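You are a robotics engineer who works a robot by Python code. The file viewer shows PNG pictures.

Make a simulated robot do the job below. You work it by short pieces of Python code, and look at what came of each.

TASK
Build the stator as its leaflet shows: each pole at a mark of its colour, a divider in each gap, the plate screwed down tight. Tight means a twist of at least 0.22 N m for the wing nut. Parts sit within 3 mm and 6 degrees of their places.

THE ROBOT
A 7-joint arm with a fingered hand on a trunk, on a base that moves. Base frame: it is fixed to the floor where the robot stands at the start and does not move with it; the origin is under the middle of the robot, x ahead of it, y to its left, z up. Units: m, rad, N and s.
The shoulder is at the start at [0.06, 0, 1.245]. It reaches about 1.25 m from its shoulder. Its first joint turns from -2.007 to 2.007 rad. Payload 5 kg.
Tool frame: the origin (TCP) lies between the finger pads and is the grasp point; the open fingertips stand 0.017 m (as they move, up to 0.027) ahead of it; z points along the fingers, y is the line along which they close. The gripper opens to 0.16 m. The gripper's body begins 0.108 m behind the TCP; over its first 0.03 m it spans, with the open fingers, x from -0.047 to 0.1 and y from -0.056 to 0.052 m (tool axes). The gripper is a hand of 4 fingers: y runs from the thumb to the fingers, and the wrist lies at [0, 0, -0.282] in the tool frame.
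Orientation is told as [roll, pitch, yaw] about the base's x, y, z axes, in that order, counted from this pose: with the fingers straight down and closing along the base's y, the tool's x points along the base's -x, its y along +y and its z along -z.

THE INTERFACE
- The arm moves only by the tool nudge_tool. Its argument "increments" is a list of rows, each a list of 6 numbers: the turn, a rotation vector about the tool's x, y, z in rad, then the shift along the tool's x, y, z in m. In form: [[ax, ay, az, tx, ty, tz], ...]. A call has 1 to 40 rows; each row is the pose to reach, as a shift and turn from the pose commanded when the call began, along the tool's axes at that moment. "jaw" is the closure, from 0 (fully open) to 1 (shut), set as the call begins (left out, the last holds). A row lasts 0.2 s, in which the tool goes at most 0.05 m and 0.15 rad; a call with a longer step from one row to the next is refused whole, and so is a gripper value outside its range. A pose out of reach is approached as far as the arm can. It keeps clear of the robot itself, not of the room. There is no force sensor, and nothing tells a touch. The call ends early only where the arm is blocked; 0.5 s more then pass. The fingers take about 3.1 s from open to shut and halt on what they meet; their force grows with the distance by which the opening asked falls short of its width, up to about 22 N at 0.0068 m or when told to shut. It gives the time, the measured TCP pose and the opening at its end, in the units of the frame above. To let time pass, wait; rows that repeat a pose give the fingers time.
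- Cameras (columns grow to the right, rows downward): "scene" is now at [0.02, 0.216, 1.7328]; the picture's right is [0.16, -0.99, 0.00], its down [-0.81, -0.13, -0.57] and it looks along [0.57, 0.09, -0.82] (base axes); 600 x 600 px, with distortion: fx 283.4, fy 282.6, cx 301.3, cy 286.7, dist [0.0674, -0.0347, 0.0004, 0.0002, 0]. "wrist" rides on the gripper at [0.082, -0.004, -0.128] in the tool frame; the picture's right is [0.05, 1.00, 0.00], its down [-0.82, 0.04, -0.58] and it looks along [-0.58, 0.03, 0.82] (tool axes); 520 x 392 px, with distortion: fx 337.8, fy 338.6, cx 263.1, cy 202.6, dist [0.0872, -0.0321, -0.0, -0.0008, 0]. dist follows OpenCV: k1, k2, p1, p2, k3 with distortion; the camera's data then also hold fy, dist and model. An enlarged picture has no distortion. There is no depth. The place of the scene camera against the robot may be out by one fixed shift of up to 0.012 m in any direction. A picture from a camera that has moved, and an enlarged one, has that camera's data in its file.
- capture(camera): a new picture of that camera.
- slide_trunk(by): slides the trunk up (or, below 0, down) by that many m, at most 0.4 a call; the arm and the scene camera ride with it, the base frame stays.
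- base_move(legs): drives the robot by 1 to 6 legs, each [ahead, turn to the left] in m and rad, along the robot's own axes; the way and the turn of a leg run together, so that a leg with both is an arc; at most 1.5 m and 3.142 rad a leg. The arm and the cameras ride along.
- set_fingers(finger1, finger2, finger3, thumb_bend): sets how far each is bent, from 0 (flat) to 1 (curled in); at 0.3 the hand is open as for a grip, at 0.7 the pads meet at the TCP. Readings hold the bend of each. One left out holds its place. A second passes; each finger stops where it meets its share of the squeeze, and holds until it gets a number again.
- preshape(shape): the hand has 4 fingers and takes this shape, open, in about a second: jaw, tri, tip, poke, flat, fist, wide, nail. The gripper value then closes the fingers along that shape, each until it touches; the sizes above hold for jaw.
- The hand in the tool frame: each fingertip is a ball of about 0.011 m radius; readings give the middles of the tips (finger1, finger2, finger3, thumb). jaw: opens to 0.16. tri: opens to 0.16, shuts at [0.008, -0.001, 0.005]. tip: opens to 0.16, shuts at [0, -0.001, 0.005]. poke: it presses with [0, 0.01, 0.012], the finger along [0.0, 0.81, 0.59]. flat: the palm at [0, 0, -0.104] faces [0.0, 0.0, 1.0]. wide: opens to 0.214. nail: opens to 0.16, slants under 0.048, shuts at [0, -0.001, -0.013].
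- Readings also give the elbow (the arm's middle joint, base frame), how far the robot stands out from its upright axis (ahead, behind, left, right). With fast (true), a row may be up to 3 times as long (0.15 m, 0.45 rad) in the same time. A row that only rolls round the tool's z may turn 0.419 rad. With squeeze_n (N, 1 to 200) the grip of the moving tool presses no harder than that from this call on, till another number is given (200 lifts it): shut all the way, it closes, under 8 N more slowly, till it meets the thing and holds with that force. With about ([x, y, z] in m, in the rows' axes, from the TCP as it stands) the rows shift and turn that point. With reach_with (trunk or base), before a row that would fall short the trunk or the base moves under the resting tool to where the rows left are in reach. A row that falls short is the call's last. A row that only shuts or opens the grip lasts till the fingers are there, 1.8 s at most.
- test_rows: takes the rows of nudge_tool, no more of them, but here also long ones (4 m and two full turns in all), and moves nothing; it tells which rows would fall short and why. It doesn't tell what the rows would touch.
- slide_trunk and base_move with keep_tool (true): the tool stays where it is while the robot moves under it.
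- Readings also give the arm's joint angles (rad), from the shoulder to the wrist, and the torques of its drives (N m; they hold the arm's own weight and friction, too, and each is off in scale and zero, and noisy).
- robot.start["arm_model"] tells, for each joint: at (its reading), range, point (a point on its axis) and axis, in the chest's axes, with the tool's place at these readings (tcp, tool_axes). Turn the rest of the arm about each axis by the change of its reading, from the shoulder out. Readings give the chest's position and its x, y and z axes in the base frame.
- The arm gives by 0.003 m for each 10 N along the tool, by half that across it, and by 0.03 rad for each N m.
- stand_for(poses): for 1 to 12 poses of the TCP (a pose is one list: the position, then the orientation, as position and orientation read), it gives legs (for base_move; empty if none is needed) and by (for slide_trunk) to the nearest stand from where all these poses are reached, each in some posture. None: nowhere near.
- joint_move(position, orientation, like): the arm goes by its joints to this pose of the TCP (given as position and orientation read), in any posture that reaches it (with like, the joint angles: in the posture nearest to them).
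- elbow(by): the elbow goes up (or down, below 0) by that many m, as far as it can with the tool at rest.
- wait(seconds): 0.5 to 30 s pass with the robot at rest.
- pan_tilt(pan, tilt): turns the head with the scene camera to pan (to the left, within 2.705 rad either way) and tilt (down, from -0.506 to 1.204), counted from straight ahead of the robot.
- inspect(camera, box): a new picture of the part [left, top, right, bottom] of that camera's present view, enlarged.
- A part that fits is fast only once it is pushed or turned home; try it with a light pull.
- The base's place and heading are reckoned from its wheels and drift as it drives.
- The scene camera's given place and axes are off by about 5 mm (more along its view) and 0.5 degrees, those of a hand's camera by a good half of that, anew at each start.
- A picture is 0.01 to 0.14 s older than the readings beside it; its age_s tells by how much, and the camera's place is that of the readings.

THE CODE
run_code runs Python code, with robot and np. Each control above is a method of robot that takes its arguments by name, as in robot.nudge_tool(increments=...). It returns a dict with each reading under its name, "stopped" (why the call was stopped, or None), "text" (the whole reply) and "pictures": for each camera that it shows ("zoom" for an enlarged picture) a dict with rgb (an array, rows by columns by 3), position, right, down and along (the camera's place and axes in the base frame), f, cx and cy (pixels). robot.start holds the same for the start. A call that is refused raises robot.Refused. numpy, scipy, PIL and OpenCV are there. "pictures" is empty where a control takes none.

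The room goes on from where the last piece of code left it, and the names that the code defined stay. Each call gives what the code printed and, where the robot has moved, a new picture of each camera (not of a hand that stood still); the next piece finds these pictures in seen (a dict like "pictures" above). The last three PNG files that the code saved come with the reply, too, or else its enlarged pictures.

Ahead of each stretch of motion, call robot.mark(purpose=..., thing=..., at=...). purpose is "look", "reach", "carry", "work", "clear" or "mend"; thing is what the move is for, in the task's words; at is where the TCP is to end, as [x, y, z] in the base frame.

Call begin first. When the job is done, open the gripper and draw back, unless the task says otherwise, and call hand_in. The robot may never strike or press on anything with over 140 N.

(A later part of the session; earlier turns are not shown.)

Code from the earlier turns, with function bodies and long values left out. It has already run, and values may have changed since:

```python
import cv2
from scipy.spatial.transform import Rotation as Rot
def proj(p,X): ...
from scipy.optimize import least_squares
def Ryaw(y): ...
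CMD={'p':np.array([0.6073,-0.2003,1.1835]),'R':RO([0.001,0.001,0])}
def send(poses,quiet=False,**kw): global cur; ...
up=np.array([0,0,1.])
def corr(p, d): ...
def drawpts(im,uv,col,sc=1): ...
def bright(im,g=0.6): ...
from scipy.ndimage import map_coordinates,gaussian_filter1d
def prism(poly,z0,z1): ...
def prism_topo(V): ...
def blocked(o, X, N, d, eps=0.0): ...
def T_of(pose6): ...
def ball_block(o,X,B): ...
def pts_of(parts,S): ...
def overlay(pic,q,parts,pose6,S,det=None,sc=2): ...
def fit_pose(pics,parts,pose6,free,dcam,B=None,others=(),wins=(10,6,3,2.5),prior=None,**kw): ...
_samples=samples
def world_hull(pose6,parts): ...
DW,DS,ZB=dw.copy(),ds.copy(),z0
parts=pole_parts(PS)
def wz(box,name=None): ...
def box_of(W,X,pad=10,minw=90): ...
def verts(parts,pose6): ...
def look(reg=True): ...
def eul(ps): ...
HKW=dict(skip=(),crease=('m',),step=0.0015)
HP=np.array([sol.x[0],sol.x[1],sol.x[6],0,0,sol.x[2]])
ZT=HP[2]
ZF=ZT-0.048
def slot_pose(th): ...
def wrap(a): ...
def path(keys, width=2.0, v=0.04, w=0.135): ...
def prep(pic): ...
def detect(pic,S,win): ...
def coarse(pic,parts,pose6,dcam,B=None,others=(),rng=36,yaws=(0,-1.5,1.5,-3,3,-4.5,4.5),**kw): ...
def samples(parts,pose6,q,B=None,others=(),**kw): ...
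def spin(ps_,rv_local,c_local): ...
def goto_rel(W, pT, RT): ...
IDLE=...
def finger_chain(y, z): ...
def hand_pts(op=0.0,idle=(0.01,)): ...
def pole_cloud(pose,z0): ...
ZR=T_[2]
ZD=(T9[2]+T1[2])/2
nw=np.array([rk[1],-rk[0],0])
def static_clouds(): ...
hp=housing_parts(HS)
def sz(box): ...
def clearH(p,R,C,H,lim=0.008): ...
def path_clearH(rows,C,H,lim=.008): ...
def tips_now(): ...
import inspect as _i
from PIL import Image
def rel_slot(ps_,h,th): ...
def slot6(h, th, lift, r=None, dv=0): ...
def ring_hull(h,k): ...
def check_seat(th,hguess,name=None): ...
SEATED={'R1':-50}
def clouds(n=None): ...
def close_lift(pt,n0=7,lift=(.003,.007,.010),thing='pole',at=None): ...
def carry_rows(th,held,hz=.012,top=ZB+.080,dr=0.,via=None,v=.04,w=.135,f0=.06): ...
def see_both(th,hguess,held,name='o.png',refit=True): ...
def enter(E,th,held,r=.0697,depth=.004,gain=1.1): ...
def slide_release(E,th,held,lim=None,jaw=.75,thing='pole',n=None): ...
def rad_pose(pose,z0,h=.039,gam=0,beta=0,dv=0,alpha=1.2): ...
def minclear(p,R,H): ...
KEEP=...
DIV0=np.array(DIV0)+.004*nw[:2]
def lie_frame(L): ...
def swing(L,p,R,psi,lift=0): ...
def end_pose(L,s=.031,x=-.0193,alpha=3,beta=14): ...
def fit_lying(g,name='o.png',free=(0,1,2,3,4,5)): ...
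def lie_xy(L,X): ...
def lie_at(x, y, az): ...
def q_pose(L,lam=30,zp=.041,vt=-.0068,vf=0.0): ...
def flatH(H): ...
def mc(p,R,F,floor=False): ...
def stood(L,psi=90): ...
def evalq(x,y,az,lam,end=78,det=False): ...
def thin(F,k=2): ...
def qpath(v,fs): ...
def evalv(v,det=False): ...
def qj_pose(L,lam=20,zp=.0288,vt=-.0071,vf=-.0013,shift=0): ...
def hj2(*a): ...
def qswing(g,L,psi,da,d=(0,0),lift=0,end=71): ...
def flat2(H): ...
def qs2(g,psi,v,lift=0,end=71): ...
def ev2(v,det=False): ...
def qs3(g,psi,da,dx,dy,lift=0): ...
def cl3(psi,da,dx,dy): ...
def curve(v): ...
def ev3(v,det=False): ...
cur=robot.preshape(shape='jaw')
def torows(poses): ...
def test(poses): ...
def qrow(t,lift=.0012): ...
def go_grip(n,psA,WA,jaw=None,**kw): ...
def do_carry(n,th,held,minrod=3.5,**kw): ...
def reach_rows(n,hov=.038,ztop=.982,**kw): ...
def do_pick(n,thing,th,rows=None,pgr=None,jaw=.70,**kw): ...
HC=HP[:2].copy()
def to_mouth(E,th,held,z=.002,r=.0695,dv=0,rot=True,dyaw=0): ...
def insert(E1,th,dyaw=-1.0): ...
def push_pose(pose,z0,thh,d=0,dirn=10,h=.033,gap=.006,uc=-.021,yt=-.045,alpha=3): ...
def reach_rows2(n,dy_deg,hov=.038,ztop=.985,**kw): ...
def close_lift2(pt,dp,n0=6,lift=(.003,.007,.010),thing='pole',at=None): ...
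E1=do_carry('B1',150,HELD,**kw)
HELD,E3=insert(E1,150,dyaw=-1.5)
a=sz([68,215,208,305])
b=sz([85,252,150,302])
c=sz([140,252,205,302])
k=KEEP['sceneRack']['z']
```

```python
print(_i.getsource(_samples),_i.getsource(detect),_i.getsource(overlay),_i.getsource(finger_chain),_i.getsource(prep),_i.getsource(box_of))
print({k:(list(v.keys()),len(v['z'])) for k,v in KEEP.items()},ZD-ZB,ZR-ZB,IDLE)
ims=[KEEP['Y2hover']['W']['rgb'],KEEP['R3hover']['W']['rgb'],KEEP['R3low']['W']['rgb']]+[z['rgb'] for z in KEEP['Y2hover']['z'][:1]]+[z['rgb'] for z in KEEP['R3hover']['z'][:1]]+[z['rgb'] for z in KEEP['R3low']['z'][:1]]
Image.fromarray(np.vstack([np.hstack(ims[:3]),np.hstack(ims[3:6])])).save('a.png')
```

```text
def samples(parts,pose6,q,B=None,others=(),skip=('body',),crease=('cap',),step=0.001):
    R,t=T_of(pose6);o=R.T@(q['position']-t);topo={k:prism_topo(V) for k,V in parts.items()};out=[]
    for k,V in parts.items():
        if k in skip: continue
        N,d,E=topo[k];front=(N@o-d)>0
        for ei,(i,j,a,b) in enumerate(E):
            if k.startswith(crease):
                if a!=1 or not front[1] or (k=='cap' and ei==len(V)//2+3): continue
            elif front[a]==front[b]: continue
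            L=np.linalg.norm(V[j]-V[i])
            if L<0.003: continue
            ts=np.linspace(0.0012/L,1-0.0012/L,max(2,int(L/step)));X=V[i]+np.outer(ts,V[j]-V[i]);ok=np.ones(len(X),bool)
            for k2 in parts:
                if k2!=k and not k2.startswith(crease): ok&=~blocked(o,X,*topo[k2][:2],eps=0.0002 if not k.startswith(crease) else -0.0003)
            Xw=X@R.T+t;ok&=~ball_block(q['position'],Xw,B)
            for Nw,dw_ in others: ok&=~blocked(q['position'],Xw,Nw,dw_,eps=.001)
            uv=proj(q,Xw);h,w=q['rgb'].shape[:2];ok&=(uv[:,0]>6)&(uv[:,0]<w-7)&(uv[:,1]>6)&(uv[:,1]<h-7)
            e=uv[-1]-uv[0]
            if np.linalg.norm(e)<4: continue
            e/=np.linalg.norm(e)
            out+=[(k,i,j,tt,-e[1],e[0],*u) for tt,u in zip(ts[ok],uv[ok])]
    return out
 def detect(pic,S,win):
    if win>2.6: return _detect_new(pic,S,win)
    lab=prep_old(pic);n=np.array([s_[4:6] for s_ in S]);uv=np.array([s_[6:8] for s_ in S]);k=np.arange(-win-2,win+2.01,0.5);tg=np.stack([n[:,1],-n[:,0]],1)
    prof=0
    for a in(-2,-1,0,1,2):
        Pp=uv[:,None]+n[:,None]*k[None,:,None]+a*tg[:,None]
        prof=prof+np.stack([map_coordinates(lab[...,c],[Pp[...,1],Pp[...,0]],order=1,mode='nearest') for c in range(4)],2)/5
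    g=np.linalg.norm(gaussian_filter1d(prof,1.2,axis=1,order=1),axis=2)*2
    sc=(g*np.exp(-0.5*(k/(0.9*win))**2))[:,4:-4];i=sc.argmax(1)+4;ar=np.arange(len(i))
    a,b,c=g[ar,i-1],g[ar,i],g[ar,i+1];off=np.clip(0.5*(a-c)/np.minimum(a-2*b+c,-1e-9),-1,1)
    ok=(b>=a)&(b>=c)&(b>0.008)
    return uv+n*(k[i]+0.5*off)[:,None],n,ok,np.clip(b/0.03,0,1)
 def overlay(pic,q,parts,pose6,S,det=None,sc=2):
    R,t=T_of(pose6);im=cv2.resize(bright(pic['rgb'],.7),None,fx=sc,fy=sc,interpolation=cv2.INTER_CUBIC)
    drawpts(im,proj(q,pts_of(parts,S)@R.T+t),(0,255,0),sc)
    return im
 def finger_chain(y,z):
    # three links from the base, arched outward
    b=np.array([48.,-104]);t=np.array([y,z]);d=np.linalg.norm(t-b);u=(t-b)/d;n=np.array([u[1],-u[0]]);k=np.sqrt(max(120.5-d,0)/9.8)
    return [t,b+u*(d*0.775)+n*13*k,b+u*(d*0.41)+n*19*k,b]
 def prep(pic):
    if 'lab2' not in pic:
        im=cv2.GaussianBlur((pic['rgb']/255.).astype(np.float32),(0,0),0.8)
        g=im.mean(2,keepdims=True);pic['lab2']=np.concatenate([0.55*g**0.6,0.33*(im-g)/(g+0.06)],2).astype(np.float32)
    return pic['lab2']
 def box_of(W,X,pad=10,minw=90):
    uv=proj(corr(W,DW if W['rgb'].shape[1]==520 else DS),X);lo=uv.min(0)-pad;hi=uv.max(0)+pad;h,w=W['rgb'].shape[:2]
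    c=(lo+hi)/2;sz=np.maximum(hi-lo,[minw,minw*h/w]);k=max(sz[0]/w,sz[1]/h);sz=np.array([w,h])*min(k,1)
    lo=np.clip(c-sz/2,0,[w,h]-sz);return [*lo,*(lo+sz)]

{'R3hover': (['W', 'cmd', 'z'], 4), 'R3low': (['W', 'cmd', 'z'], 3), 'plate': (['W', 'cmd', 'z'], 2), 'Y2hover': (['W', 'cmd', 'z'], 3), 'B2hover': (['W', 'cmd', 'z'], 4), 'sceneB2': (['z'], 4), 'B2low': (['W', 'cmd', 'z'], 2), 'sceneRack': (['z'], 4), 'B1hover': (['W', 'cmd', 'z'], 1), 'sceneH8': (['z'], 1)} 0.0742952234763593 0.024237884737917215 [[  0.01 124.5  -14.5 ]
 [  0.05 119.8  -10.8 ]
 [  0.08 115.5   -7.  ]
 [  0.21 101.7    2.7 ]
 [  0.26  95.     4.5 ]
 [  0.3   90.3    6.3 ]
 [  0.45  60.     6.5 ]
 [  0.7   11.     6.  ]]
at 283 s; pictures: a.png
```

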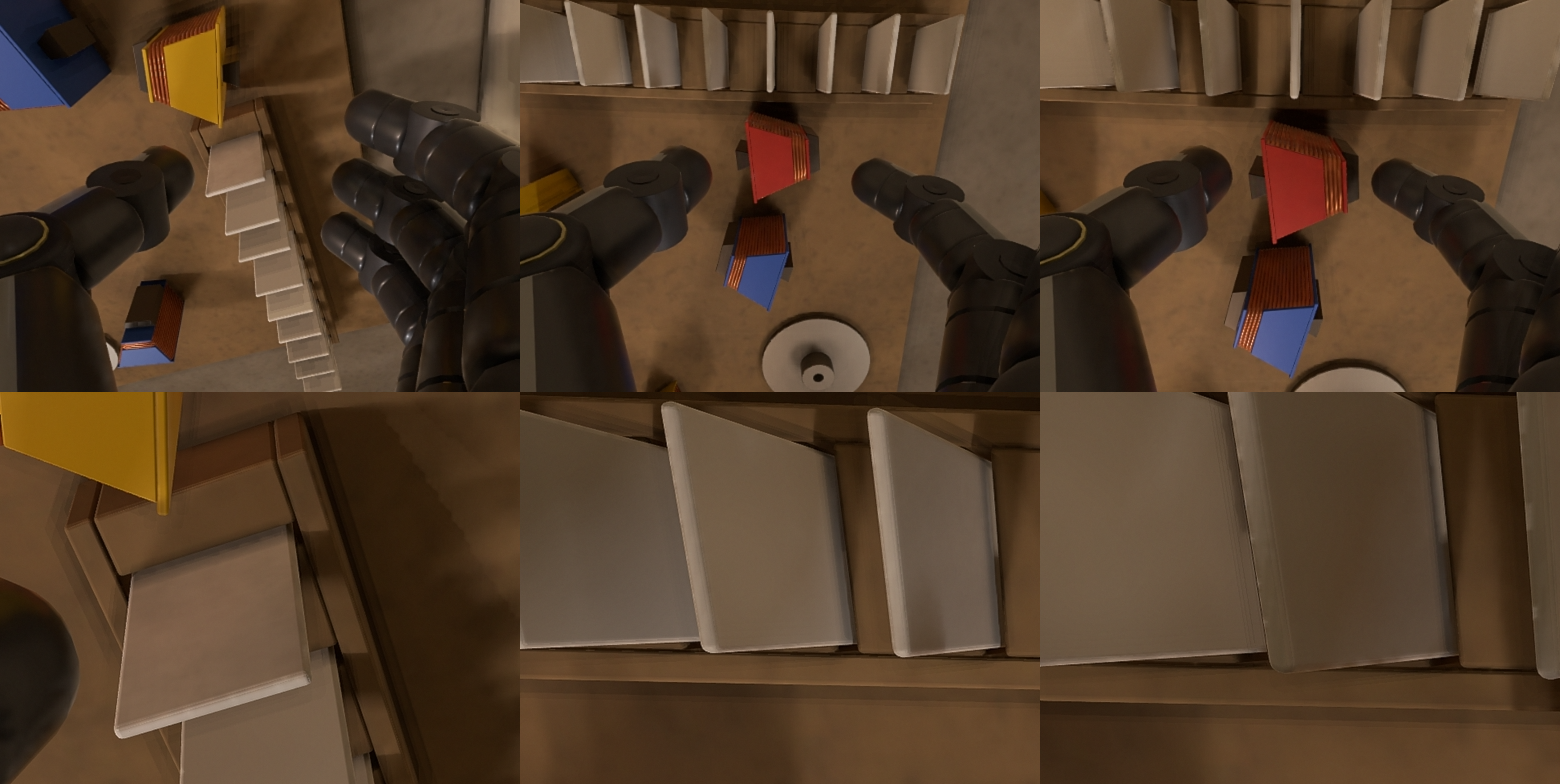

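```python
def mkdiv(w=.031,t=.0027,h=.074): return {'d':prism([(w/2,t/2),(-w/2,t/2),(-w/2,-t/2),(w/2,-t/2)],0,h)}
dv=mkdiv();AR=np.arctan2(nw[1],nw[0]);print(np.degrees(AR))
DP=[np.r_[a+.0155*nw[:2],ZB,0,0,AR] for a in DIV0]
RC=np.r_[DIV0.mean(0)+.0155*nw[:2],ZB,0,0,AR]
rack={'r':prism([(.022,.128),(-.022,.128),(-.022,-.128),(.022,-.128)],0,.0245)}
RH=world_hull(RC,rack)
def div_oth(i,left=range(9)): return RH+sum([world_hull(DP[j],dv) for j in left if j!=i and abs(j-i)<=2],[])
def draw(pic,dc,poses,model=None,sc=2,oth=None,B=None):
    q=corr(pic,dc);im=cv2.resize(bright(pic['rgb'],.7),None,fx=sc,fy=sc,interpolation=cv2.INTER_CUBIC);model=model or dv
    for i,p in enumerate(poses):
        S=samples(model,p,q,B,RH if oth is None else oth)
        if len(S): R,t=T_of(p);drawpts(im,proj(q,pts_of(model,S)@R.T+t),(0,255,0),sc)
    return im
a=draw(KEEP['Y2hover']['z'][0],DW,DP[:2]);b=draw(KEEP['R3hover']['z'][0],DW,DP);Image.fromarray(np.hstack([a,b])).save('a.png')
a=draw(KEEP['sceneRack']['z'][1],DS,DP);b=draw(KEEP['sceneRack']['z'][2],DS,DP);Image.fromarray(np.hstack([a,b])).resize((2000,1000)).save('b.png')
a=draw(KEEP['R3hover']['z'][1],DW,DP);b=draw(KEEP['R3hover']['z'][2],DW,DP);Image.fromarray(np.hstack([a,b])).save('c.png')
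```

```text
10.239035744714082
Traceback (most recent call last):
  File "code204", line 6, in <module>
    RH=world_hull(RC,rack)
  File "code25", line 9, in world_hull
    N,d,_=prism_topo(parts[k]@R.T+t);out.append((N,d))
                     ~~~~~^^^
KeyError: 'body'
at 283 s; pictures: none, as the robot has not moved
```

```python
def whull(p,model):
    R,t=T_of(p);return [prism_topo(V@R.T+t)[:2] for V in model.values()]
RH=whull(RC,rack)
def div_oth(i,left=range(9)): return RH+sum([whull(DP[j],dv) for j in left if j!=i and abs(j-i)<=2],[])
def draw(pic,dc,poses,model=None,sc=2,oth=None,B=None):
    q=corr(pic,dc);im=cv2.resize(bright(pic['rgb'],.7),None,fx=sc,fy=sc,interpolation=cv2.INTER_CUBIC);model=model or dv
    for i,p in enumerate(poses):
        S=samples(model,p,q,B,RH if oth is None else oth)
        if len(S): R,t=T_of(p);drawpts(im,proj(q,pts_of(model,S)@R.T+t),(0,255,0),sc)
    return im
a=draw(KEEP['Y2hover']['z'][0],DW,DP[:2]);b=draw(KEEP['R3hover']['z'][0],DW,DP);Image.fromarray(np.hstack([a,b])).save('a.png')
a=draw(KEEP['sceneRack']['z'][1],DS,DP);b=draw(KEEP['sceneRack']['z'][2],DS,DP);Image.fromarray(np.hstack([a,b])).resize((2000,1000)).save('b.png')
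a=draw(KEEP['R3hover']['z'][1],DW,DP);b=draw(KEEP['R3hover']['z'][2],DW,DP);Image.fromarray(np.hstack([a,b])).save('c.png')
```

```text
at 283 s; pictures: b.png
```

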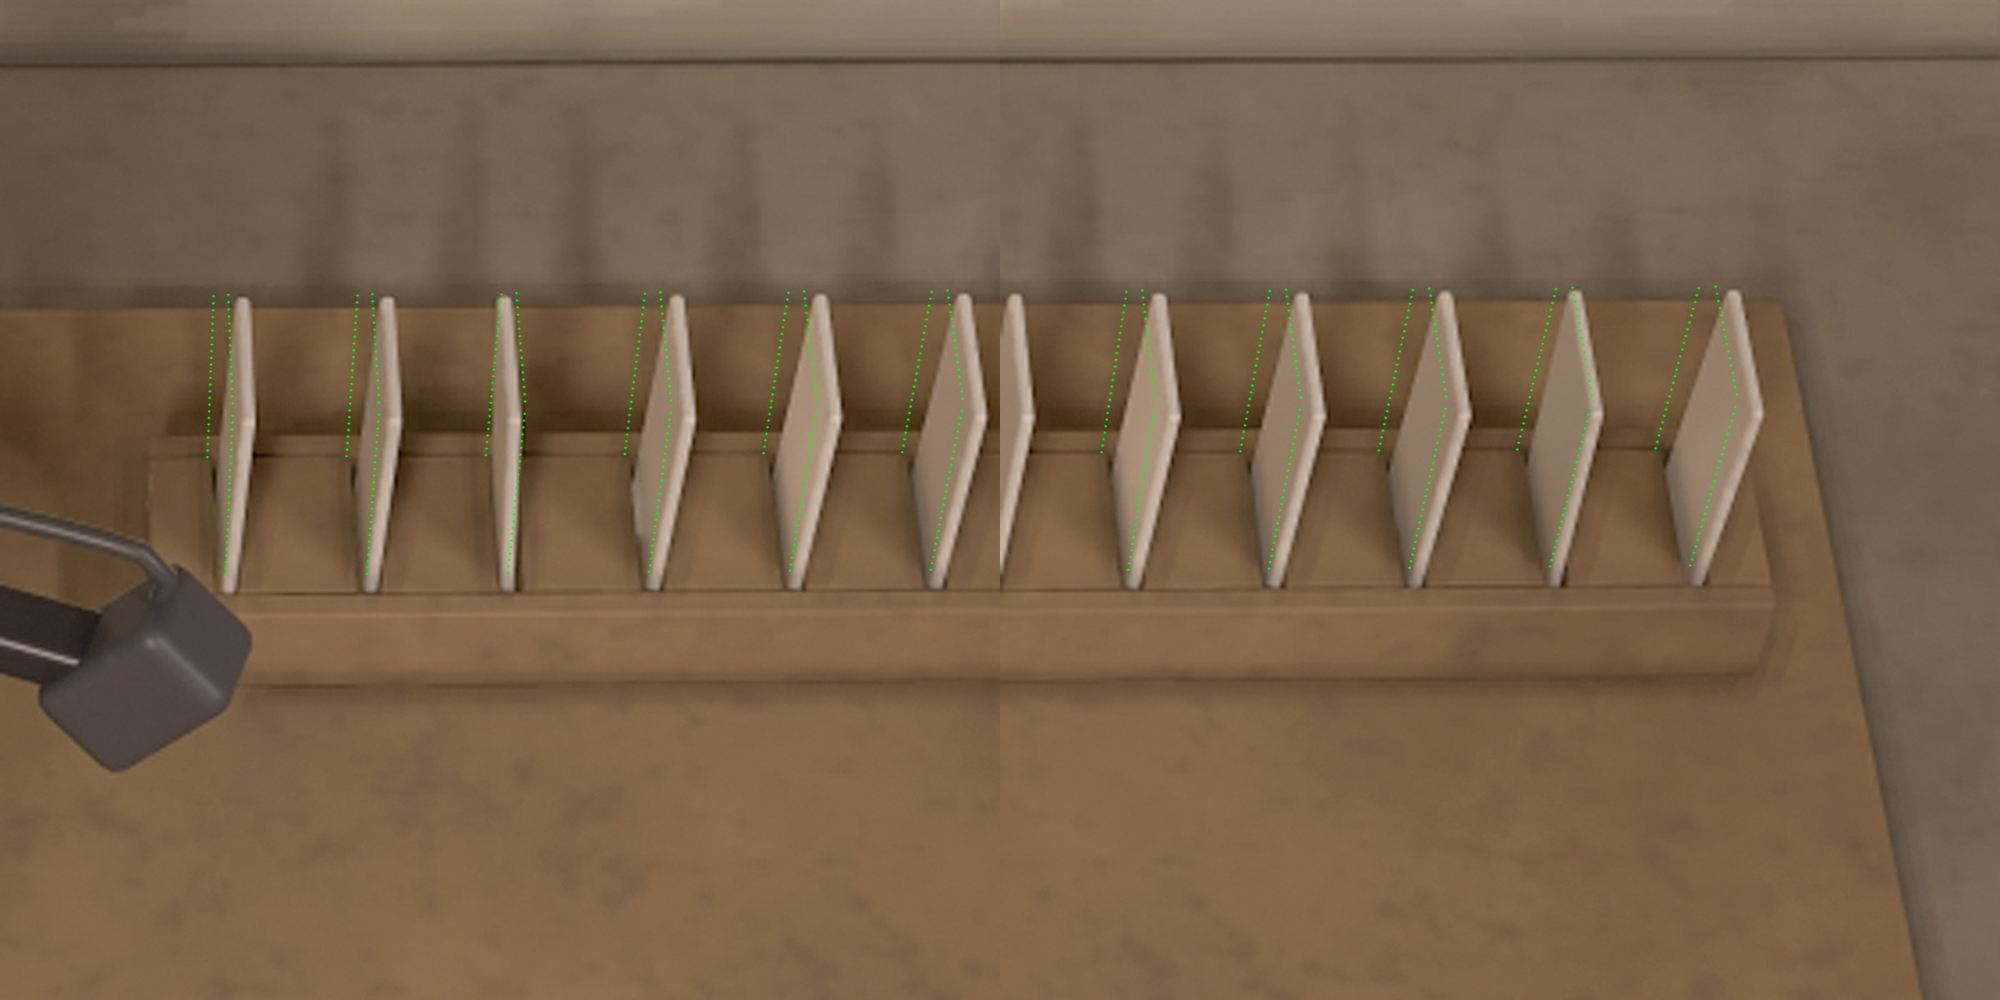

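```python
from scipy.spatial import ConvexHull
def rbox(w,t,h,r=.0008,n=60):
    i=np.arange(n)+.5;ph=np.arccos(1-2*i/n);th=np.pi*(1+5**.5)*i;S=np.c_[np.cos(th)*np.sin(ph),np.sin(th)*np.sin(ph),np.cos(ph)]
    C=np.array([[sx*(w/2-r),sy*(t/2-r),h/2+sz*(h/2-r)] for sx in(-1,1) for sy in(-1,1) for sz in(-1,1)]);return C,r
def sil(model,p,q,B=None,oth=(),step=3.,keep=None):
    # outline of a rounded convex body: points X (body frame, on the core), image normals n, radius r
    C,r=model;R,t=T_of(p);Xw=C@R.T+t;uv=proj(q,Xw);H=ConvexHull(uv).vertices;c=uv[H].mean(0);X=[];N=[]
    ns=[]
    for a,b in zip(H,np.roll(H,-1)):
        e=uv[b]-uv[a];L=np.linalg.norm(e);n=np.array([e[1],-e[0]])/max(L,1e-9);n*=np.sign(n@(uv[a]-c)) or 1;ns.append(n)
        m=int(L/step)
        for s_ in (np.arange(m)+.5)/max(m,1): X.append(C[a]*(1-s_)+C[b]*s_);N.append(n)
    for k,a in enumerate(H):
        n0,n1=ns[k-1],ns[k];a0=np.arctan2(n0[1],n0[0]);da=wrap(np.arctan2(n1[1],n1[0])-a0);rp=r*q['f']/((Xw[a]-q['position'])@q['along']);m=int(abs(da)*rp/step*1.6+.5)
        for s_ in (np.arange(m)+.5)/max(m,1): X.append(C[a]);N.append([np.cos(a0+da*s_),np.sin(a0+da*s_)])
    X=np.array(X);N=np.array(N);Xw=X@R.T+t;u=silpts(q,Xw,N,r);h,w=q['rgb'].shape[:2]
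    ok=(u[:,0]>6)&(u[:,0]<w-7)&(u[:,1]>6)&(u[:,1]<h-7)
    if B is not None: ok&=~ball_block(q['position'],Xw,B)
    for Nw,d in oth: ok&=~blocked(q['position'],Xw,Nw,d,eps=.001)
    if keep is not None: ok&=keep(X)
    return X[ok],N[ok],u[ok]
def silpts(q,Xw,N,r): return proj(q,Xw)+N*(r*q['f']/((Xw-q['position'])@q['along']))[:,None]
def edge_find(pic,uv,n,win,sign=0):
    lab=prep(pic);k=np.arange(-win-3,win+3.01,.5);tg=np.stack([n[:,1],-n[:,0]],1);prof=0
    for a in(-1,0,1):
        P=uv[:,None]+n[:,None]*k[None,:,None]+a*tg[:,None];prof=prof+np.stack([map_coordinates(lab[...,c],[P[...,1],P[...,0]],order=1,mode='nearest') for c in range(4)],2)/3
    d=gaussian_filter1d(prof,1.6,axis=1,order=1)*2
    if sign==0: g=np.linalg.norm(d,axis=2)
    else:   # body paler and less coloured than what is behind it
        sat=np.linalg.norm(prof[...,1:],axis=2);g=np.maximum(-d[...,0]+1.0*gaussian_filter1d(sat,1.6,axis=1,order=1)*2,0)+.25*np.linalg.norm(d,axis=2)
    sc=(g*np.exp(-.5*(k/(1.1*win))**2))[:,6:-6];i=sc.argmax(1)+6;ar=np.arange(len(i));a,b,c=g[ar,i-1],g[ar,i],g[ar,i+1]
    off=np.clip(.5*(a-c)/np.minimum(a-2*b+c,-1e-9),-1,1);ok=(b>=a)&(b>=c)&(b>.003)
    return uv+n*(k[i]+.5*off)[:,None],ok,np.clip(b/.015,0,1)
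def sfit(views,model,p,free,piv=(0,0,0),wins=(12,7,4,3,3),prior=None,sign=1,keep=None,dims=None):
    # views: (pic,dcam,B,oth); free: body axes 0-2 shift, 3-5 turn about piv; dims: f(x)->model with extra unknowns
    R0,t0=T_of(p);piv=np.array(piv,float);nf=len(free);nd=0 if dims is None else dims[1]
    def mk(x):
        d=np.zeros(6);d[list(free)]=x[:nf];G=Rot.from_rotvec(d[3:]).as_matrix();return np.r_[t0+R0@(d[:3]+piv-G@piv),Rot.from_matrix(R0@G).as_rotvec()]
    x=np.zeros(nf+nd)
    for win in wins:
        D=[];m=model if dims is None else dims[0](x[nf:])
        for pic,dc,B,oth in views:
            q=corr(pic,dc);X,N,u=sil(m,mk(x),q,B,oth,keep=keep)
            if len(X)<3: continue
            uv,ok,w=edge_find(pic,u,N,win,sign);D.append((q,X[ok],N[ok],uv[ok],w[ok]))
        def f(y):
            R,t=T_of(mk(y));s_=1 if dims is None else np.abs(dims[0](y[nf:])[0]).max(0)/np.abs(m[0]).max(0)
            r=np.concatenate([((silpts(q,(X*s_)@R.T+t,N,m[1])-uv)*N).sum(1)*w for q,X,N,uv,w in D]);return r if prior is None else np.r_[r,y/np.array(prior)]
        s=least_squares(f,x,loss='cauchy',f_scale=max(.7,win/4),x_scale=.001);x=s.x
    r=s.fun;return mk(x),dict(n=len(r),med=round(float(np.median(np.abs(r))),2),inl=round(float((np.abs(r)<1.2).mean()),2),x=np.round(x*1000,2),sd=np.round(np.sqrt(np.diag(np.linalg.pinv(s.jac.T@s.jac)))*1000,2))
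def scoarse(pic,dc,model,p,B,oth,rng=30,sign=1,keep=None):
    q=corr(pic,dc);X,N,u=sil(model,p,q,B,oth,keep=keep);R,t=T_of(p);z=((X@R.T+t).mean(0)-q['position'])@q['along']
    lab=cv2.GaussianBlur(prep(pic),(0,0),1.5);g=lab[...,0]-np.linalg.norm(lab[...,1:],axis=2);m=rng+8
    gx=np.pad(cv2.Sobel(g,cv2.CV_32F,1,0)/8,m);gy=np.pad(cv2.Sobel(g,cv2.CV_32F,0,1)/8,m);sc=np.zeros((2*rng+1,2*rng+1))
    for (a,b),n in zip(np.round(u).astype(int)+m-rng,N): sc+=np.sqrt(np.clip(-(gx[b:b+2*rng+1,a:a+2*rng+1]*n[0]+gy[b:b+2*rng+1,a:a+2*rng+1]*n[1]),0,.03)+.002)
    dv_,du=np.array(np.unravel_index(sc.argmax(),sc.shape))-rng;return np.r_[t+(du*q['right']+dv_*q['down'])*z/q['f'],p[3:]]
def sdraw(pic,dc,items,sc=2,im=None,col=(0,255,0)):
    q=corr(pic,dc)
    if im is None: im=cv2.resize(bright(pic['rgb'],.7),None,fx=sc,fy=sc,interpolation=cv2.INTER_CUBIC)
    for m,p,B,oth in items: drawpts(im,sil(m,p,q,B,oth)[2],col,sc)
    return im
DM=rbox(.031,.0027,.074)
pic=KEEP['Y2hover']['z'][0];g=spin(DP[0],np.radians([2.5,0,0]),(0,0,0));g=scoarse(pic,DW,DM,g,None,RH,rng=50)
p,info=sfit([(pic,DW,None,RH)],DM,g,(0,1,3,5),piv=(0,0,.074),dims=(lambda y:rbox(.031+y[0],.0027,.074),1));print(p,eul(p),info)
a=sdraw(pic,DW,[(rbox(.031+info['x'][-1]/1000,.0027,.074),p,None,RH)]);Image.fromarray(a).save('a.png')
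Image.fromarray(np.vstack([np.hstack([z['rgb'] for z in KEEP['R3hover']['z'][1:3]]),np.hstack([z['rgb'] for z in KEEP['R3low']['z'][1:3]])])).resize((1560,1176),Image.LANCZOS).save('b.png')
```

```text
[0.7844 0.3228 0.831  0.0485 0.0044 0.1753] [ 2.79  0.01 10.05] {'n': 155, 'med': 0.06, 'inl': 1.0, 'x': array([ 0.6 , -0.34,  5.05, -3.36,  1.56]), 'sd': array([0.04, 0.02, 3.74, 2.6 , 0.05])}
at 283 s; pictures: a.png, b.png
```

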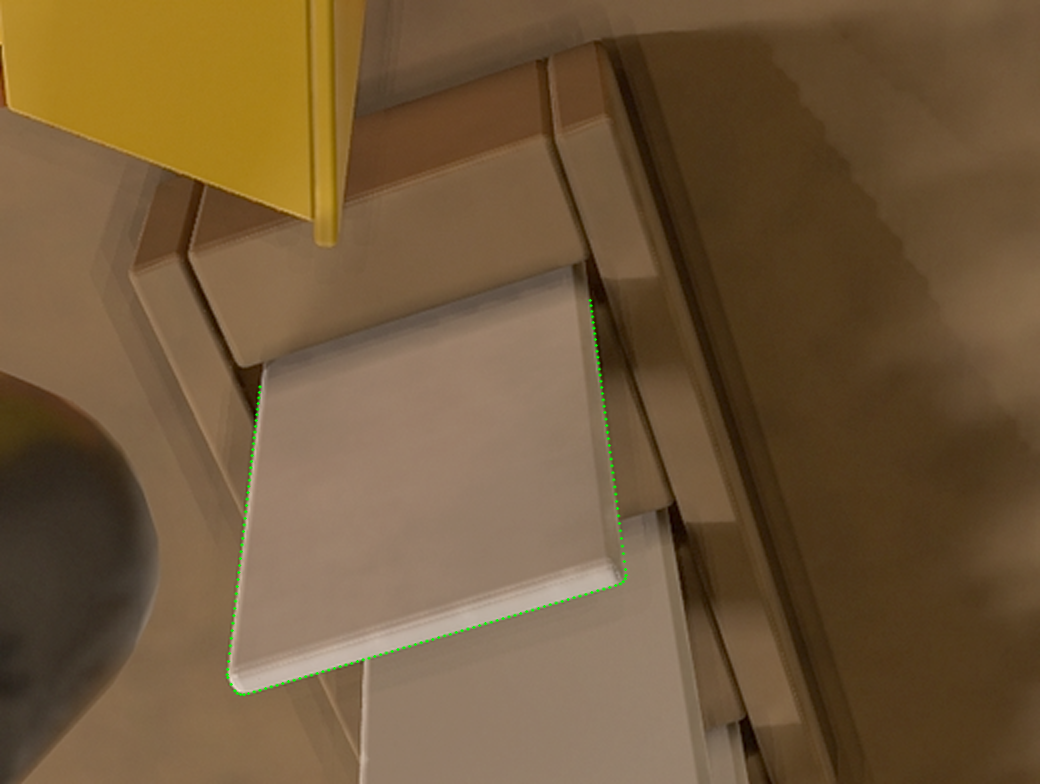

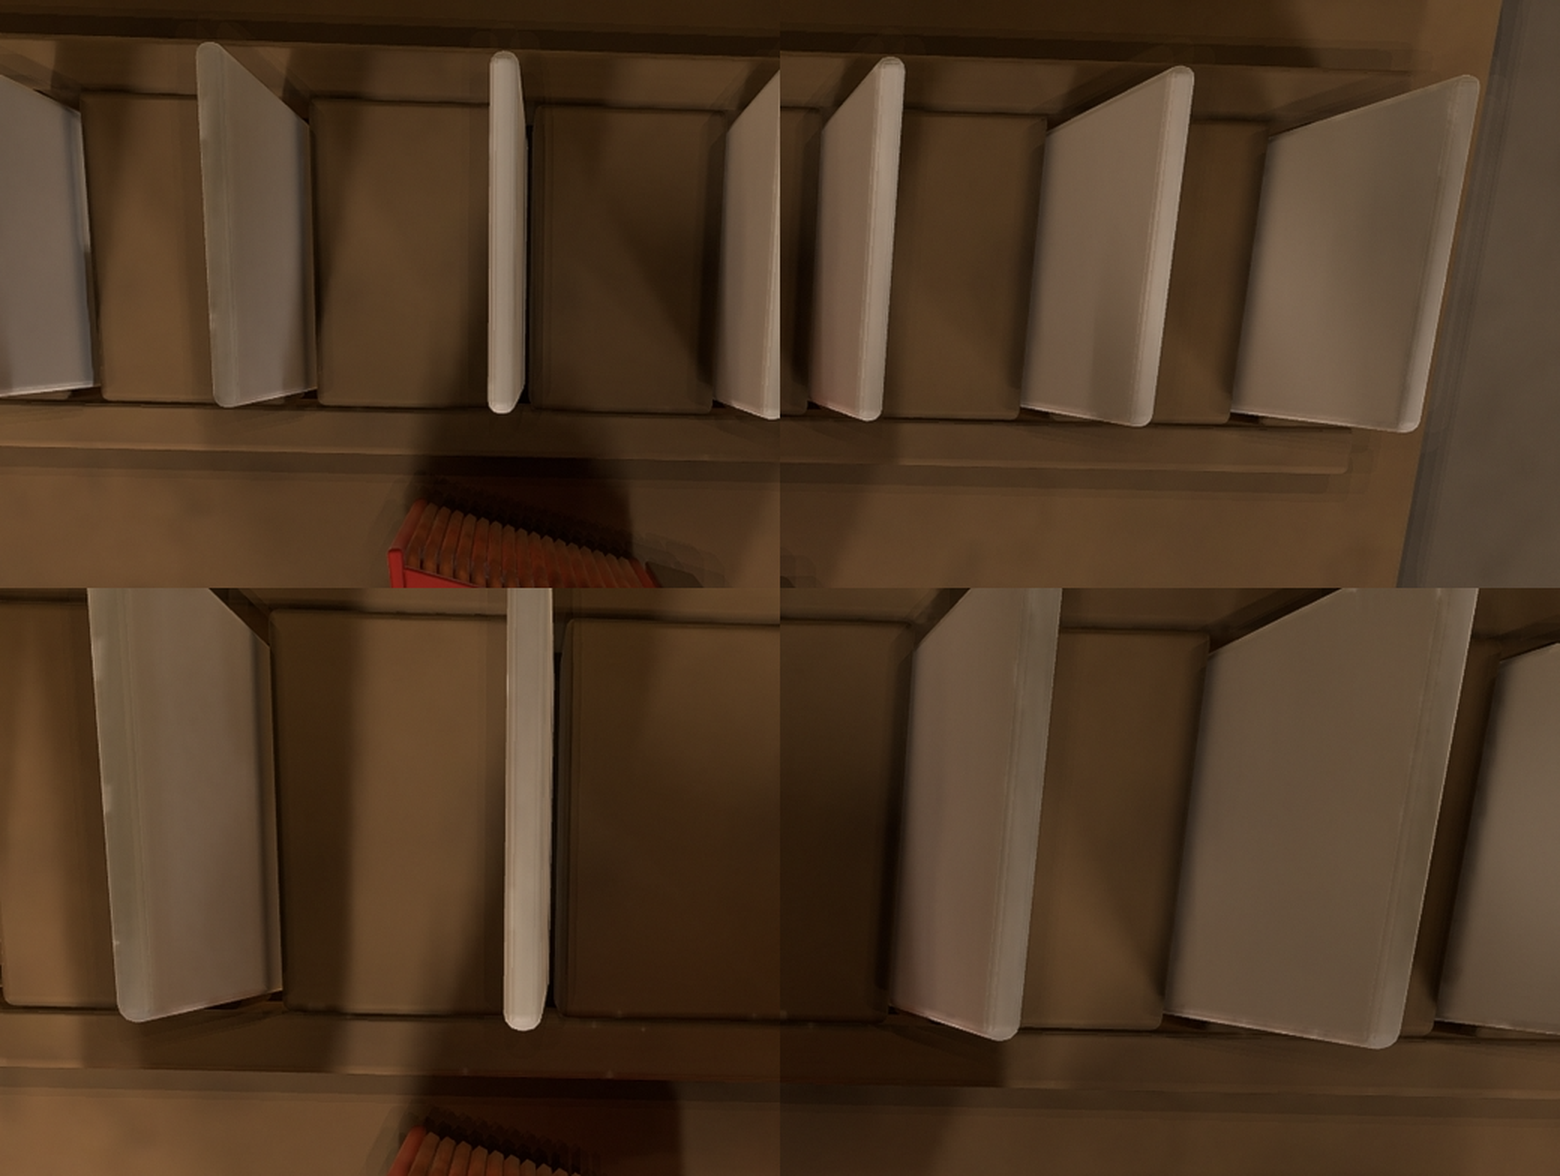

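```python
DM=rbox(.032,.0027,.073,r=.0011)
for i in range(3,9):
    out=[]
    for key,zi in (('R3hover',1),('R3hover',2),('R3low',1),('R3low',2)):
        pic=KEEP[key]['z'][zi];g=spin(DP[i],np.radians([2.5,0,0]),(0,0,0));q=corr(pic,DW)
        try: X,N,u=sil(DM,g,q,None,div_oth(i))
        except Exception as e: continue
        if len(X)<110 or key=='R3low': continue
        g=scoarse(pic,DW,DM,g,None,div_oth(i),rng=25);g[:3]+=(ZB-g[2])/q['along'][2]*0
        p,info=sfit([(pic,DW,None,div_oth(i))],DM,g,(0,1,2,3,5),piv=(0,0,.073),dims=(lambda y:rbox(.032,.0027+y[0],.073,r=.0011),1))
        R,t=T_of(p);top=t+R@[0,0,.073];print(i,key,zi,'top',np.round(top,4),'lat',round(((top-DP[i][:3])@[-nw[1],nw[0],0])*1000,1),'along',round((top-DP[i][:3])@nw*1000,1),eul(p),info['n'],info['med'],info['x'][-1],info['sd'])
for i in range(9):
    pic=KEEP['sceneRack']['z'][1 if i<5 else 2];g=spin(DP[i],np.radians([{2:-1,7:1}.get(i,3),0,0]),(0,0,0));g=scoarse(pic,DS,DM,g,None,RH,rng=14)
    p,info=sfit([(pic,DS,None,RH)],DM,g,(0,1,2,3),piv=(0,0,.073),wins=(6,4,3,3));R,t=T_of(p);top=t+R@[0,0,.073];ft=t+R@[0,0,.024]
    print(i,'scene top',np.round(top,4),'lat top/rack',round(((top-DP[i][:3])@[-nw[1],nw[0],0])*1000,1),round(((ft-DP[i][:3])@[-nw[1],nw[0],0])*1000,1),'along',round((top-DP[i][:3])@nw*1000,1),eul(p),info['n'],info['med'])
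```

```text
4 R3hover 1 top [0.8067 0.2091 0.9112] lat -0.2 along 1.6 [-1.36  0.   10.09] 124 0.1 -0.09 [0.04 0.06 0.54 3.59 1.9  0.15]
5 R3hover 1 top [0.8116 0.1821 0.9109] lat 0.4 along 1.6 [ 0.69  0.   10.08] 95 0.07 0.9 [0.06 0.03 0.53 2.46 2.51 0.08]
6 R3hover 2 top [0.8163 0.1559 0.9102] lat 1.7 along 1.6 [ 1.46  0.01 10.07] 107 0.08 -0.13 [0.06 0.13 0.6  9.59 1.86 0.22]
7 R3hover 2 top [0.8211 0.1287 0.9092] lat 2.2 along 1.5 [ 2.45  0.   10.18] 122 0.1 -0.5 [ 0.05  0.57  2.38 41.46  2.02  1.76]
8 R3hover 2 top [0.8258 0.1017 0.9054] lat 2.8 along 1.3 [-1.81  0.   10.14] 152 0.07 2.67 [0.03 0.23 0.68 7.82 2.03 0.39]
0 scene top [0.7459 0.3105 0.9478] lat top/rack -1.8 0.6 along -40.2 [ 2.81  0.   10.24] 93 0.17
1 scene top [0.7421 0.2835 0.9568] lat top/rack 0.4 2.8 along -48.7 [ 2.84  0.   10.24] 94 0.19
2 scene top [0.7451 0.2624 0.9576] lat top/rack 7.1 5.2 along -49.5 [-2.26  0.   10.24] 95 0.18
3 scene top [0.7656 0.2314 0.942 ] lat top/rack 0.9 3.6 along -34.8 [ 3.08  0.   10.24] 99 0.17
4 scene top [0.7713 0.2049 0.9411] lat top/rack 1.9 4.5 along -34.0 [ 3.01  0.   10.24] 100 0.14
5 scene top [0.7779 0.1784 0.9391] lat top/rack 2.7 5.1 along -32.2 [ 2.79  0.   10.24] 93 0.15
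6 scene top [0.7818 0.152  0.9402] lat top/rack 4.0 6.3 along -33.1 [ 2.67  0.   10.24] 98 0.15
7 scene top [0.7839 0.1283 0.9425] lat top/rack 8.4 8.5 along -35.2 [ 0.12  0.   10.24] 96 0.14
8 scene top [0.7916 0.0986 0.9401] lat top/rack 5.9 8.3 along -32.9 [ 2.87  0.   10.24] 100 0.12
at 283 s; pictures: none, as the robot has not moved
```

```python
DH=.073;DM=rbox(.0325,.0027,DH,r=.0011);lat=np.array([-nw[1],nw[0],0])
LEAN={i:{2:-2.3,7:0}.get(i,2.8) for i in range(9)}
DP=[spin(np.r_[a+.0168*nw[:2]+lat[:2]*.001,ZB,0,0,AR],np.radians([LEAN[i],0,0]),(0,0,.012)) for i,a in enumerate(DIV0)]
LEFT=list(range(9));GAPS={}
def dtop(p): R,t=T_of(p);return t+R@[0,0,DH]
def Rdiv(th,alpha=7.5,beta=0): return Ryaw(np.radians(th)+np.pi)@Rot.from_rotvec([np.radians(-alpha),0,0]).as_matrix()@Rot.from_rotvec([0,np.radians(beta),0]).as_matrix()
PC=np.array([0,0,.0052])
def gap6(h,ph,z=0,r=.0566,dv=0):
    # divider pose in the gap at angle ph (deg, nominal), bottom z above the housing floor
    a=np.radians(ph)+wrap(np.radians(eul(h)[2]-30));u=np.array([np.cos(a),np.sin(a),0]);v=np.array([-u[1],u[0],0])
    return np.r_[h[:3]+u*r+v*dv+up*(z-.048),0,0,a]
def dcloud(p,zlo=0.):
    R,t=T_of(p);return np.array([[x,0,z] for x in np.linspace(-.015,.015,13) for z in np.arange(DH-.0013,zlo,-.0025)])@R.T+t
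def clouds2(skip=None):
    C=static_clouds();C.pop('div');C['poles']=np.vstack([pole_cloud(slot_pose(a),ZF) for a in SEATED.values()])
    for i in LEFT:
        if i!=skip: C['D%d'%i]=dcloud(DP[i],.02)
    for ph in GAPS: C['G%d'%ph]=dcloud(gap6(HP,ph),.055)
    return C
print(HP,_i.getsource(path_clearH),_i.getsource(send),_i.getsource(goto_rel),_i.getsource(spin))
p0_=CMD['p'].copy();R0_=CMD['R'].copy()
rows1=path([(np.r_[p0_[:2],.982],R0_,.03),(np.r_[p0_[:2]+[.012,-.008],.998],R0_,.03)],width=1.5)
print(len(rows1),path_clearH(rows1,clouds2(),hj2(35,-38),.012),clearH(*rows1[-1],clouds2(),hand_pts(.16),.03),test(rows1))
```

```text
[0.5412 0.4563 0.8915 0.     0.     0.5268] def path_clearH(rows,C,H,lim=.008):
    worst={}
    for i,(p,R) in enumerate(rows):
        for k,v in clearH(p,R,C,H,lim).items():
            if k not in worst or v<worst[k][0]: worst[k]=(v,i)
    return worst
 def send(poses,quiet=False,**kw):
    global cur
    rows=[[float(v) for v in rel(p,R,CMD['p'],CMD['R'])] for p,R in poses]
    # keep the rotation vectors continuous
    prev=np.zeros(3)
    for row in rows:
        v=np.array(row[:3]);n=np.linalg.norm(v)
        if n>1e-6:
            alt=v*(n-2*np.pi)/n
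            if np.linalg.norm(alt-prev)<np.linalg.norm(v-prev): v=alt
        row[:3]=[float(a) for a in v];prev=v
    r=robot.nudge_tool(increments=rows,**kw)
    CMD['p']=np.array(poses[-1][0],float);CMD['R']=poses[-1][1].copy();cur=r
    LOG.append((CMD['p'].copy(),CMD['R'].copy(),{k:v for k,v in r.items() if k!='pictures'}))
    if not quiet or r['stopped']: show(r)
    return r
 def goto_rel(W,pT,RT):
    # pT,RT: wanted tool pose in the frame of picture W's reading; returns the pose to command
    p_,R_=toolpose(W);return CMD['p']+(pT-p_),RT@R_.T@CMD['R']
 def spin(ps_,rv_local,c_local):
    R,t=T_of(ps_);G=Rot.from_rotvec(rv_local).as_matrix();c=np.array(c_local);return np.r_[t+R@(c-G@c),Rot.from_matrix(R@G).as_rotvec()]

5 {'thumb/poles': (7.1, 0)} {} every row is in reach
at 283 s; pictures: scene, wrist
```

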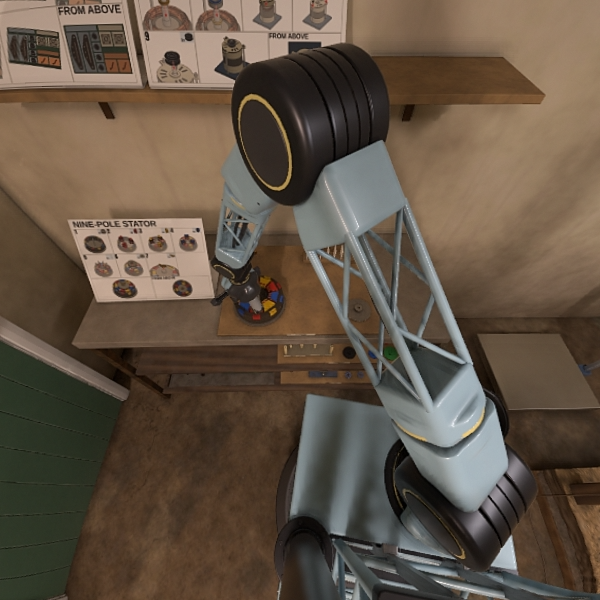

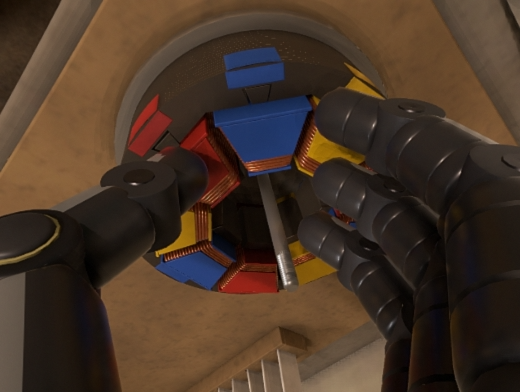

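```python
robot.mark(purpose='clear',thing='blue pole',at=[float(v) for v in rows1[-1][0]]);send(rows1)
robot.mark(purpose='reach',thing='divider',at=[float(v) for v in dtop(DP[0])])
cur=robot.preshape(shape='tip');print(cur['fingertips'],cur['stopped'])
W,B=look(False);X=np.array([[HC[0]+.09*np.cos(a),HC[1]+.09*np.sin(a),ZT] for a in np.arange(0,6.3,.2)]);bx=box_of(W,X,pad=4);print(bx)
zH=wz(bx);Image.fromarray(zH['rgb']).resize((1560,1176),Image.LANCZOS).save('a.png')
```

```text
t 284.4 stop None pos [0.5065, 0.4686, 0.9962] ori [  9.68  -5.84 -39.99] open 0.0382 
 meas-cmd mm [-0.1  0.4 -1.8] rot deg [ 0.15  0.33 -0.06] 
 tips [0.0007, 0.0303, 0.0059] [0.0003, -0.0321, 0.004] q [-0.742, 0.586, 0.136, 1.983, -0.422, 0.435, 0.34] tau [-0.56, -34.65, 2.44, -10.37, -0.25, -0.29, 0.12] elbow [0.2893, 0.2171, 1.6356] chest z 1.2446
[[0.0295, 0.1213, -0.0117], [0.0001, 0.0888, 0.0077], [-0.0296, 0.1216, -0.0109], [-0.0004, -0.0891, 0.0059]] None
[np.float64(92.63630269126455), np.float64(0.0), np.float64(407.28809949308834), np.float64(237.1990468198364)]
at 285 s; pictures: scene, wrist, a.png
```

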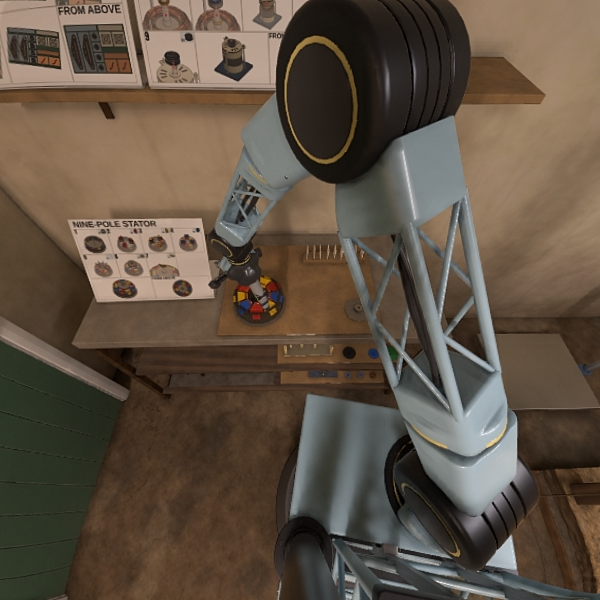

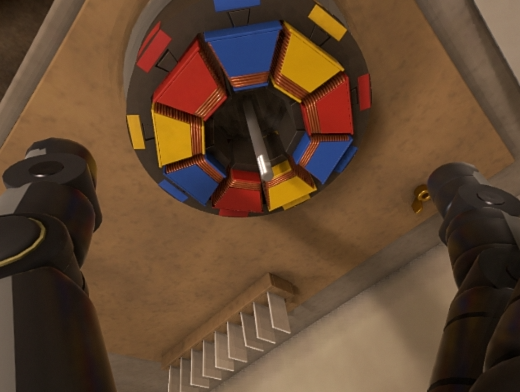

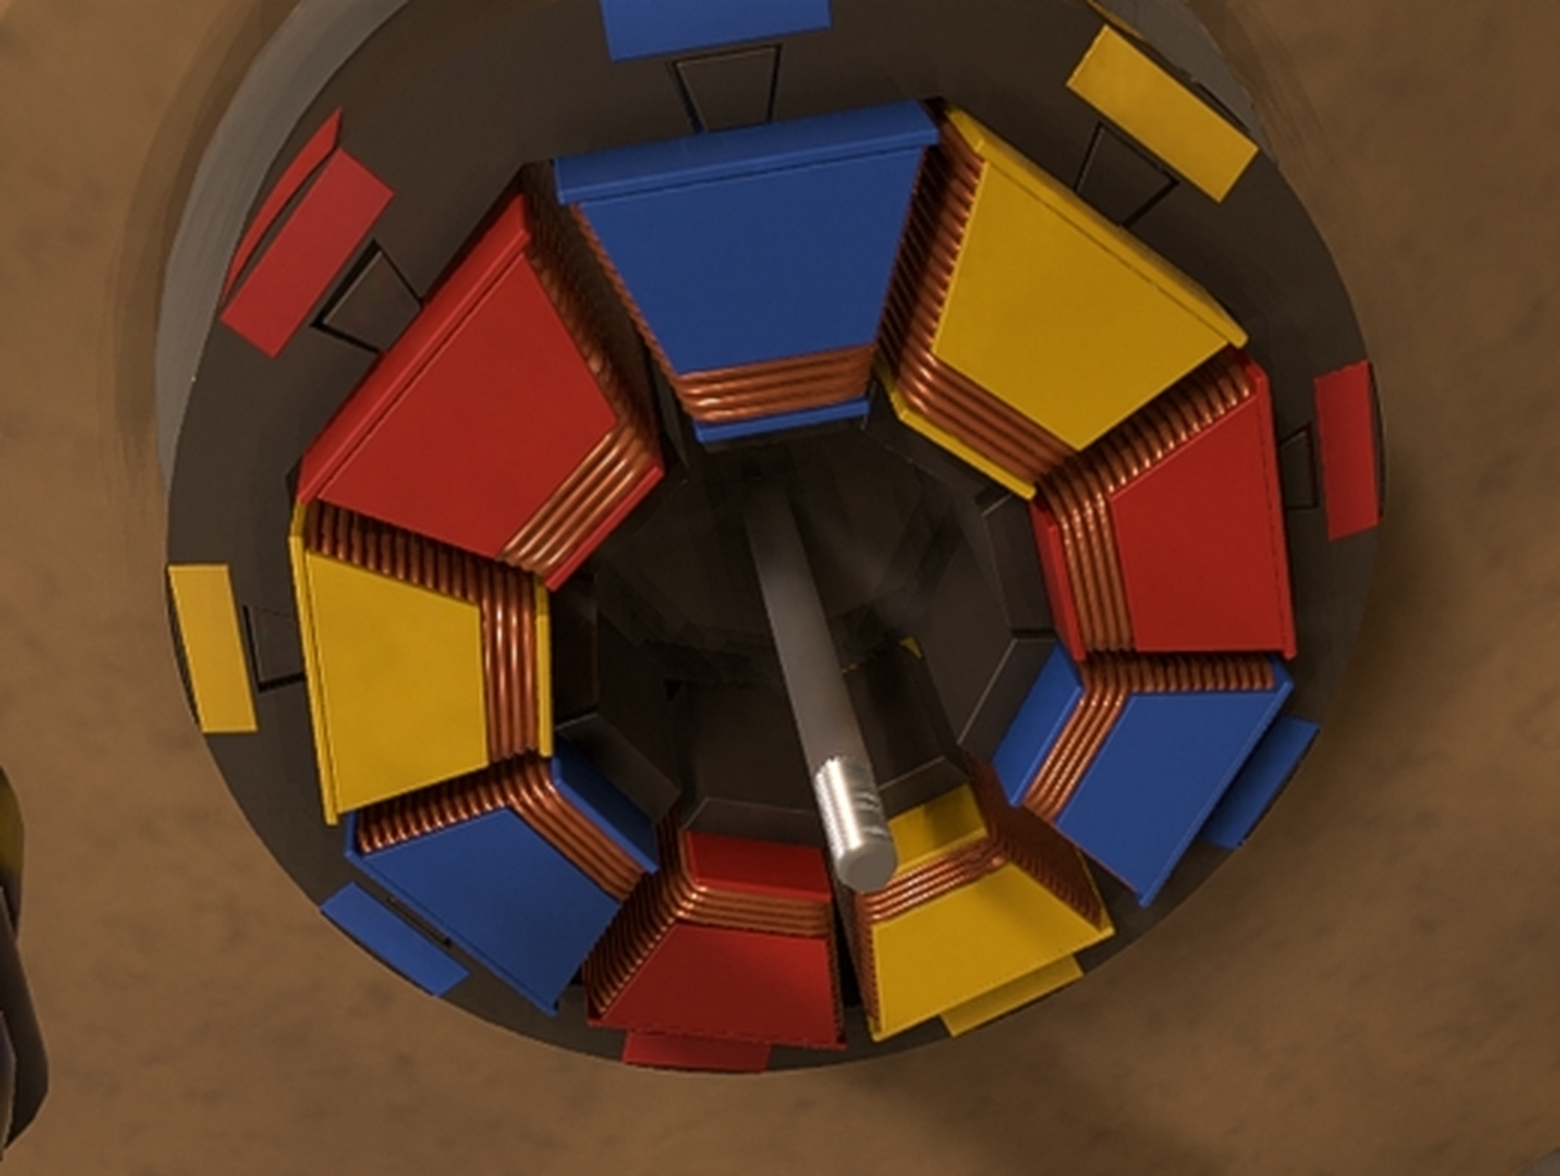

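```python
ZQ=[wz(b) for b in([120,0,260,106],[240,0,380,106],[120,85,260,191],[240,85,380,191],[175,120,315,226],[215,125,302,191])]
KEEP['H9']=dict(W=W,cmd=dict(p=CMD['p'].copy(),R=CMD['R'].copy()),z=[zH]+ZQ)
ANG=[30+40*k for k in range(9)]
sh=lambda h,ex=():sum([world_hull(slot6(h,a,0),parts) for a in ANG if a not in ex],[])
g0=coarse(zH,hp,HP,DW,B,sh(HP),rng=16,yaws=(0,-1,1),**HKW)
h,i1=fit_pose([zH]+ZQ[:5],hp,g0,[0,1,2,3,4,5],DW,B,sh(g0),wins=(6,4,3,2.5,2),**HKW);print(h,eul(h),i1);H9=h
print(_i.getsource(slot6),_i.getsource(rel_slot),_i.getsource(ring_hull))
PREL={};im=cv2.resize(bright(zH['rgb'],.7),None,fx=3,fy=3,interpolation=cv2.INTER_CUBIC)
for k,a in enumerate(ANG):
    g=slot6(h,a,0,r=.0700);oth=ring_hull(h,k)+sh(h,(a,));top=verts(parts,g);pic=wz(box_of(W,top[top[:,2]>g[2]+.055],pad=10))
    ps_,info=fit_pose([pic],parts,g,[0,1,5],DW,B,oth,wins=(8,6,4,2.5,2));aa,bb=rel_slot(ps_,h,a)
    Rh,th_=T_of(h);Rp,tp=T_of(ps_);PREL[a]=np.r_[Rh.T@(tp-th_),Rot.from_matrix(Rh.T@Rp).as_rotvec()]
    print(a,aa[1],bb,info['n'],info['med'],info['inl'],info['sd'])
    q=corr(zH,DW);S=samples(parts,ps_,q,B,oth);drawpts(im,proj(q,pts_of(parts,S)@Rp.T+tp),(0,255,0),3)
Image.fromarray(im).save('a.png')
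```

```text
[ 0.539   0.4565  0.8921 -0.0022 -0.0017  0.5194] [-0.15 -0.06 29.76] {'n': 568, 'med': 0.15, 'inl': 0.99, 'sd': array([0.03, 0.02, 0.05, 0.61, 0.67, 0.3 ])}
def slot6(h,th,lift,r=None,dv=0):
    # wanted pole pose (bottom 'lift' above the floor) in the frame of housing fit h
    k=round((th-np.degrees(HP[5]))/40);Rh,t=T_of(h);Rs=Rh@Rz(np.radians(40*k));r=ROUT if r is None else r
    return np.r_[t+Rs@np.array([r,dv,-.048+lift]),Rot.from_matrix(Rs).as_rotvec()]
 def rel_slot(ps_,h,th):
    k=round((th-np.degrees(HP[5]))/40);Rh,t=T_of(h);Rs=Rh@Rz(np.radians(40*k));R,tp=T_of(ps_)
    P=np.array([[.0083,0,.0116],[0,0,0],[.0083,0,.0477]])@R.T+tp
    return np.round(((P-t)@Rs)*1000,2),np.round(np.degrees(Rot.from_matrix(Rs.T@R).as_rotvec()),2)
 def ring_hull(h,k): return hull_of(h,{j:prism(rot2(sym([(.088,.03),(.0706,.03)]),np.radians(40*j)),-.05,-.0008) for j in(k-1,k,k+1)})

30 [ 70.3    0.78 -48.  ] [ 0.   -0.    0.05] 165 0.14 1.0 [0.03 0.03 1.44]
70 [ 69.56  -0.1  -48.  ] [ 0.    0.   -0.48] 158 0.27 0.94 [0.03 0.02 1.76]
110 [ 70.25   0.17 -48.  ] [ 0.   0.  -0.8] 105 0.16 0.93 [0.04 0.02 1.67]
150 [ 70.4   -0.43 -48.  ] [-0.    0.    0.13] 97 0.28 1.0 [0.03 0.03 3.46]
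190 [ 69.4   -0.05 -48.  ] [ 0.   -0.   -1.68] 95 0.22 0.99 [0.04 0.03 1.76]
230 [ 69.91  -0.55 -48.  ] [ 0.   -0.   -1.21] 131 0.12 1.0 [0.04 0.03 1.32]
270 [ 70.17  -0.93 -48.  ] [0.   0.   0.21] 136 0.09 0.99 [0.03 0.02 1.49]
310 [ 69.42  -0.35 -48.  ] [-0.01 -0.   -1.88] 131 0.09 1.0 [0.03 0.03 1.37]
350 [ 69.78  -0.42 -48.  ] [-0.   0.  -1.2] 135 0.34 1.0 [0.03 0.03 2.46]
at 285 s; pictures: a.png
```

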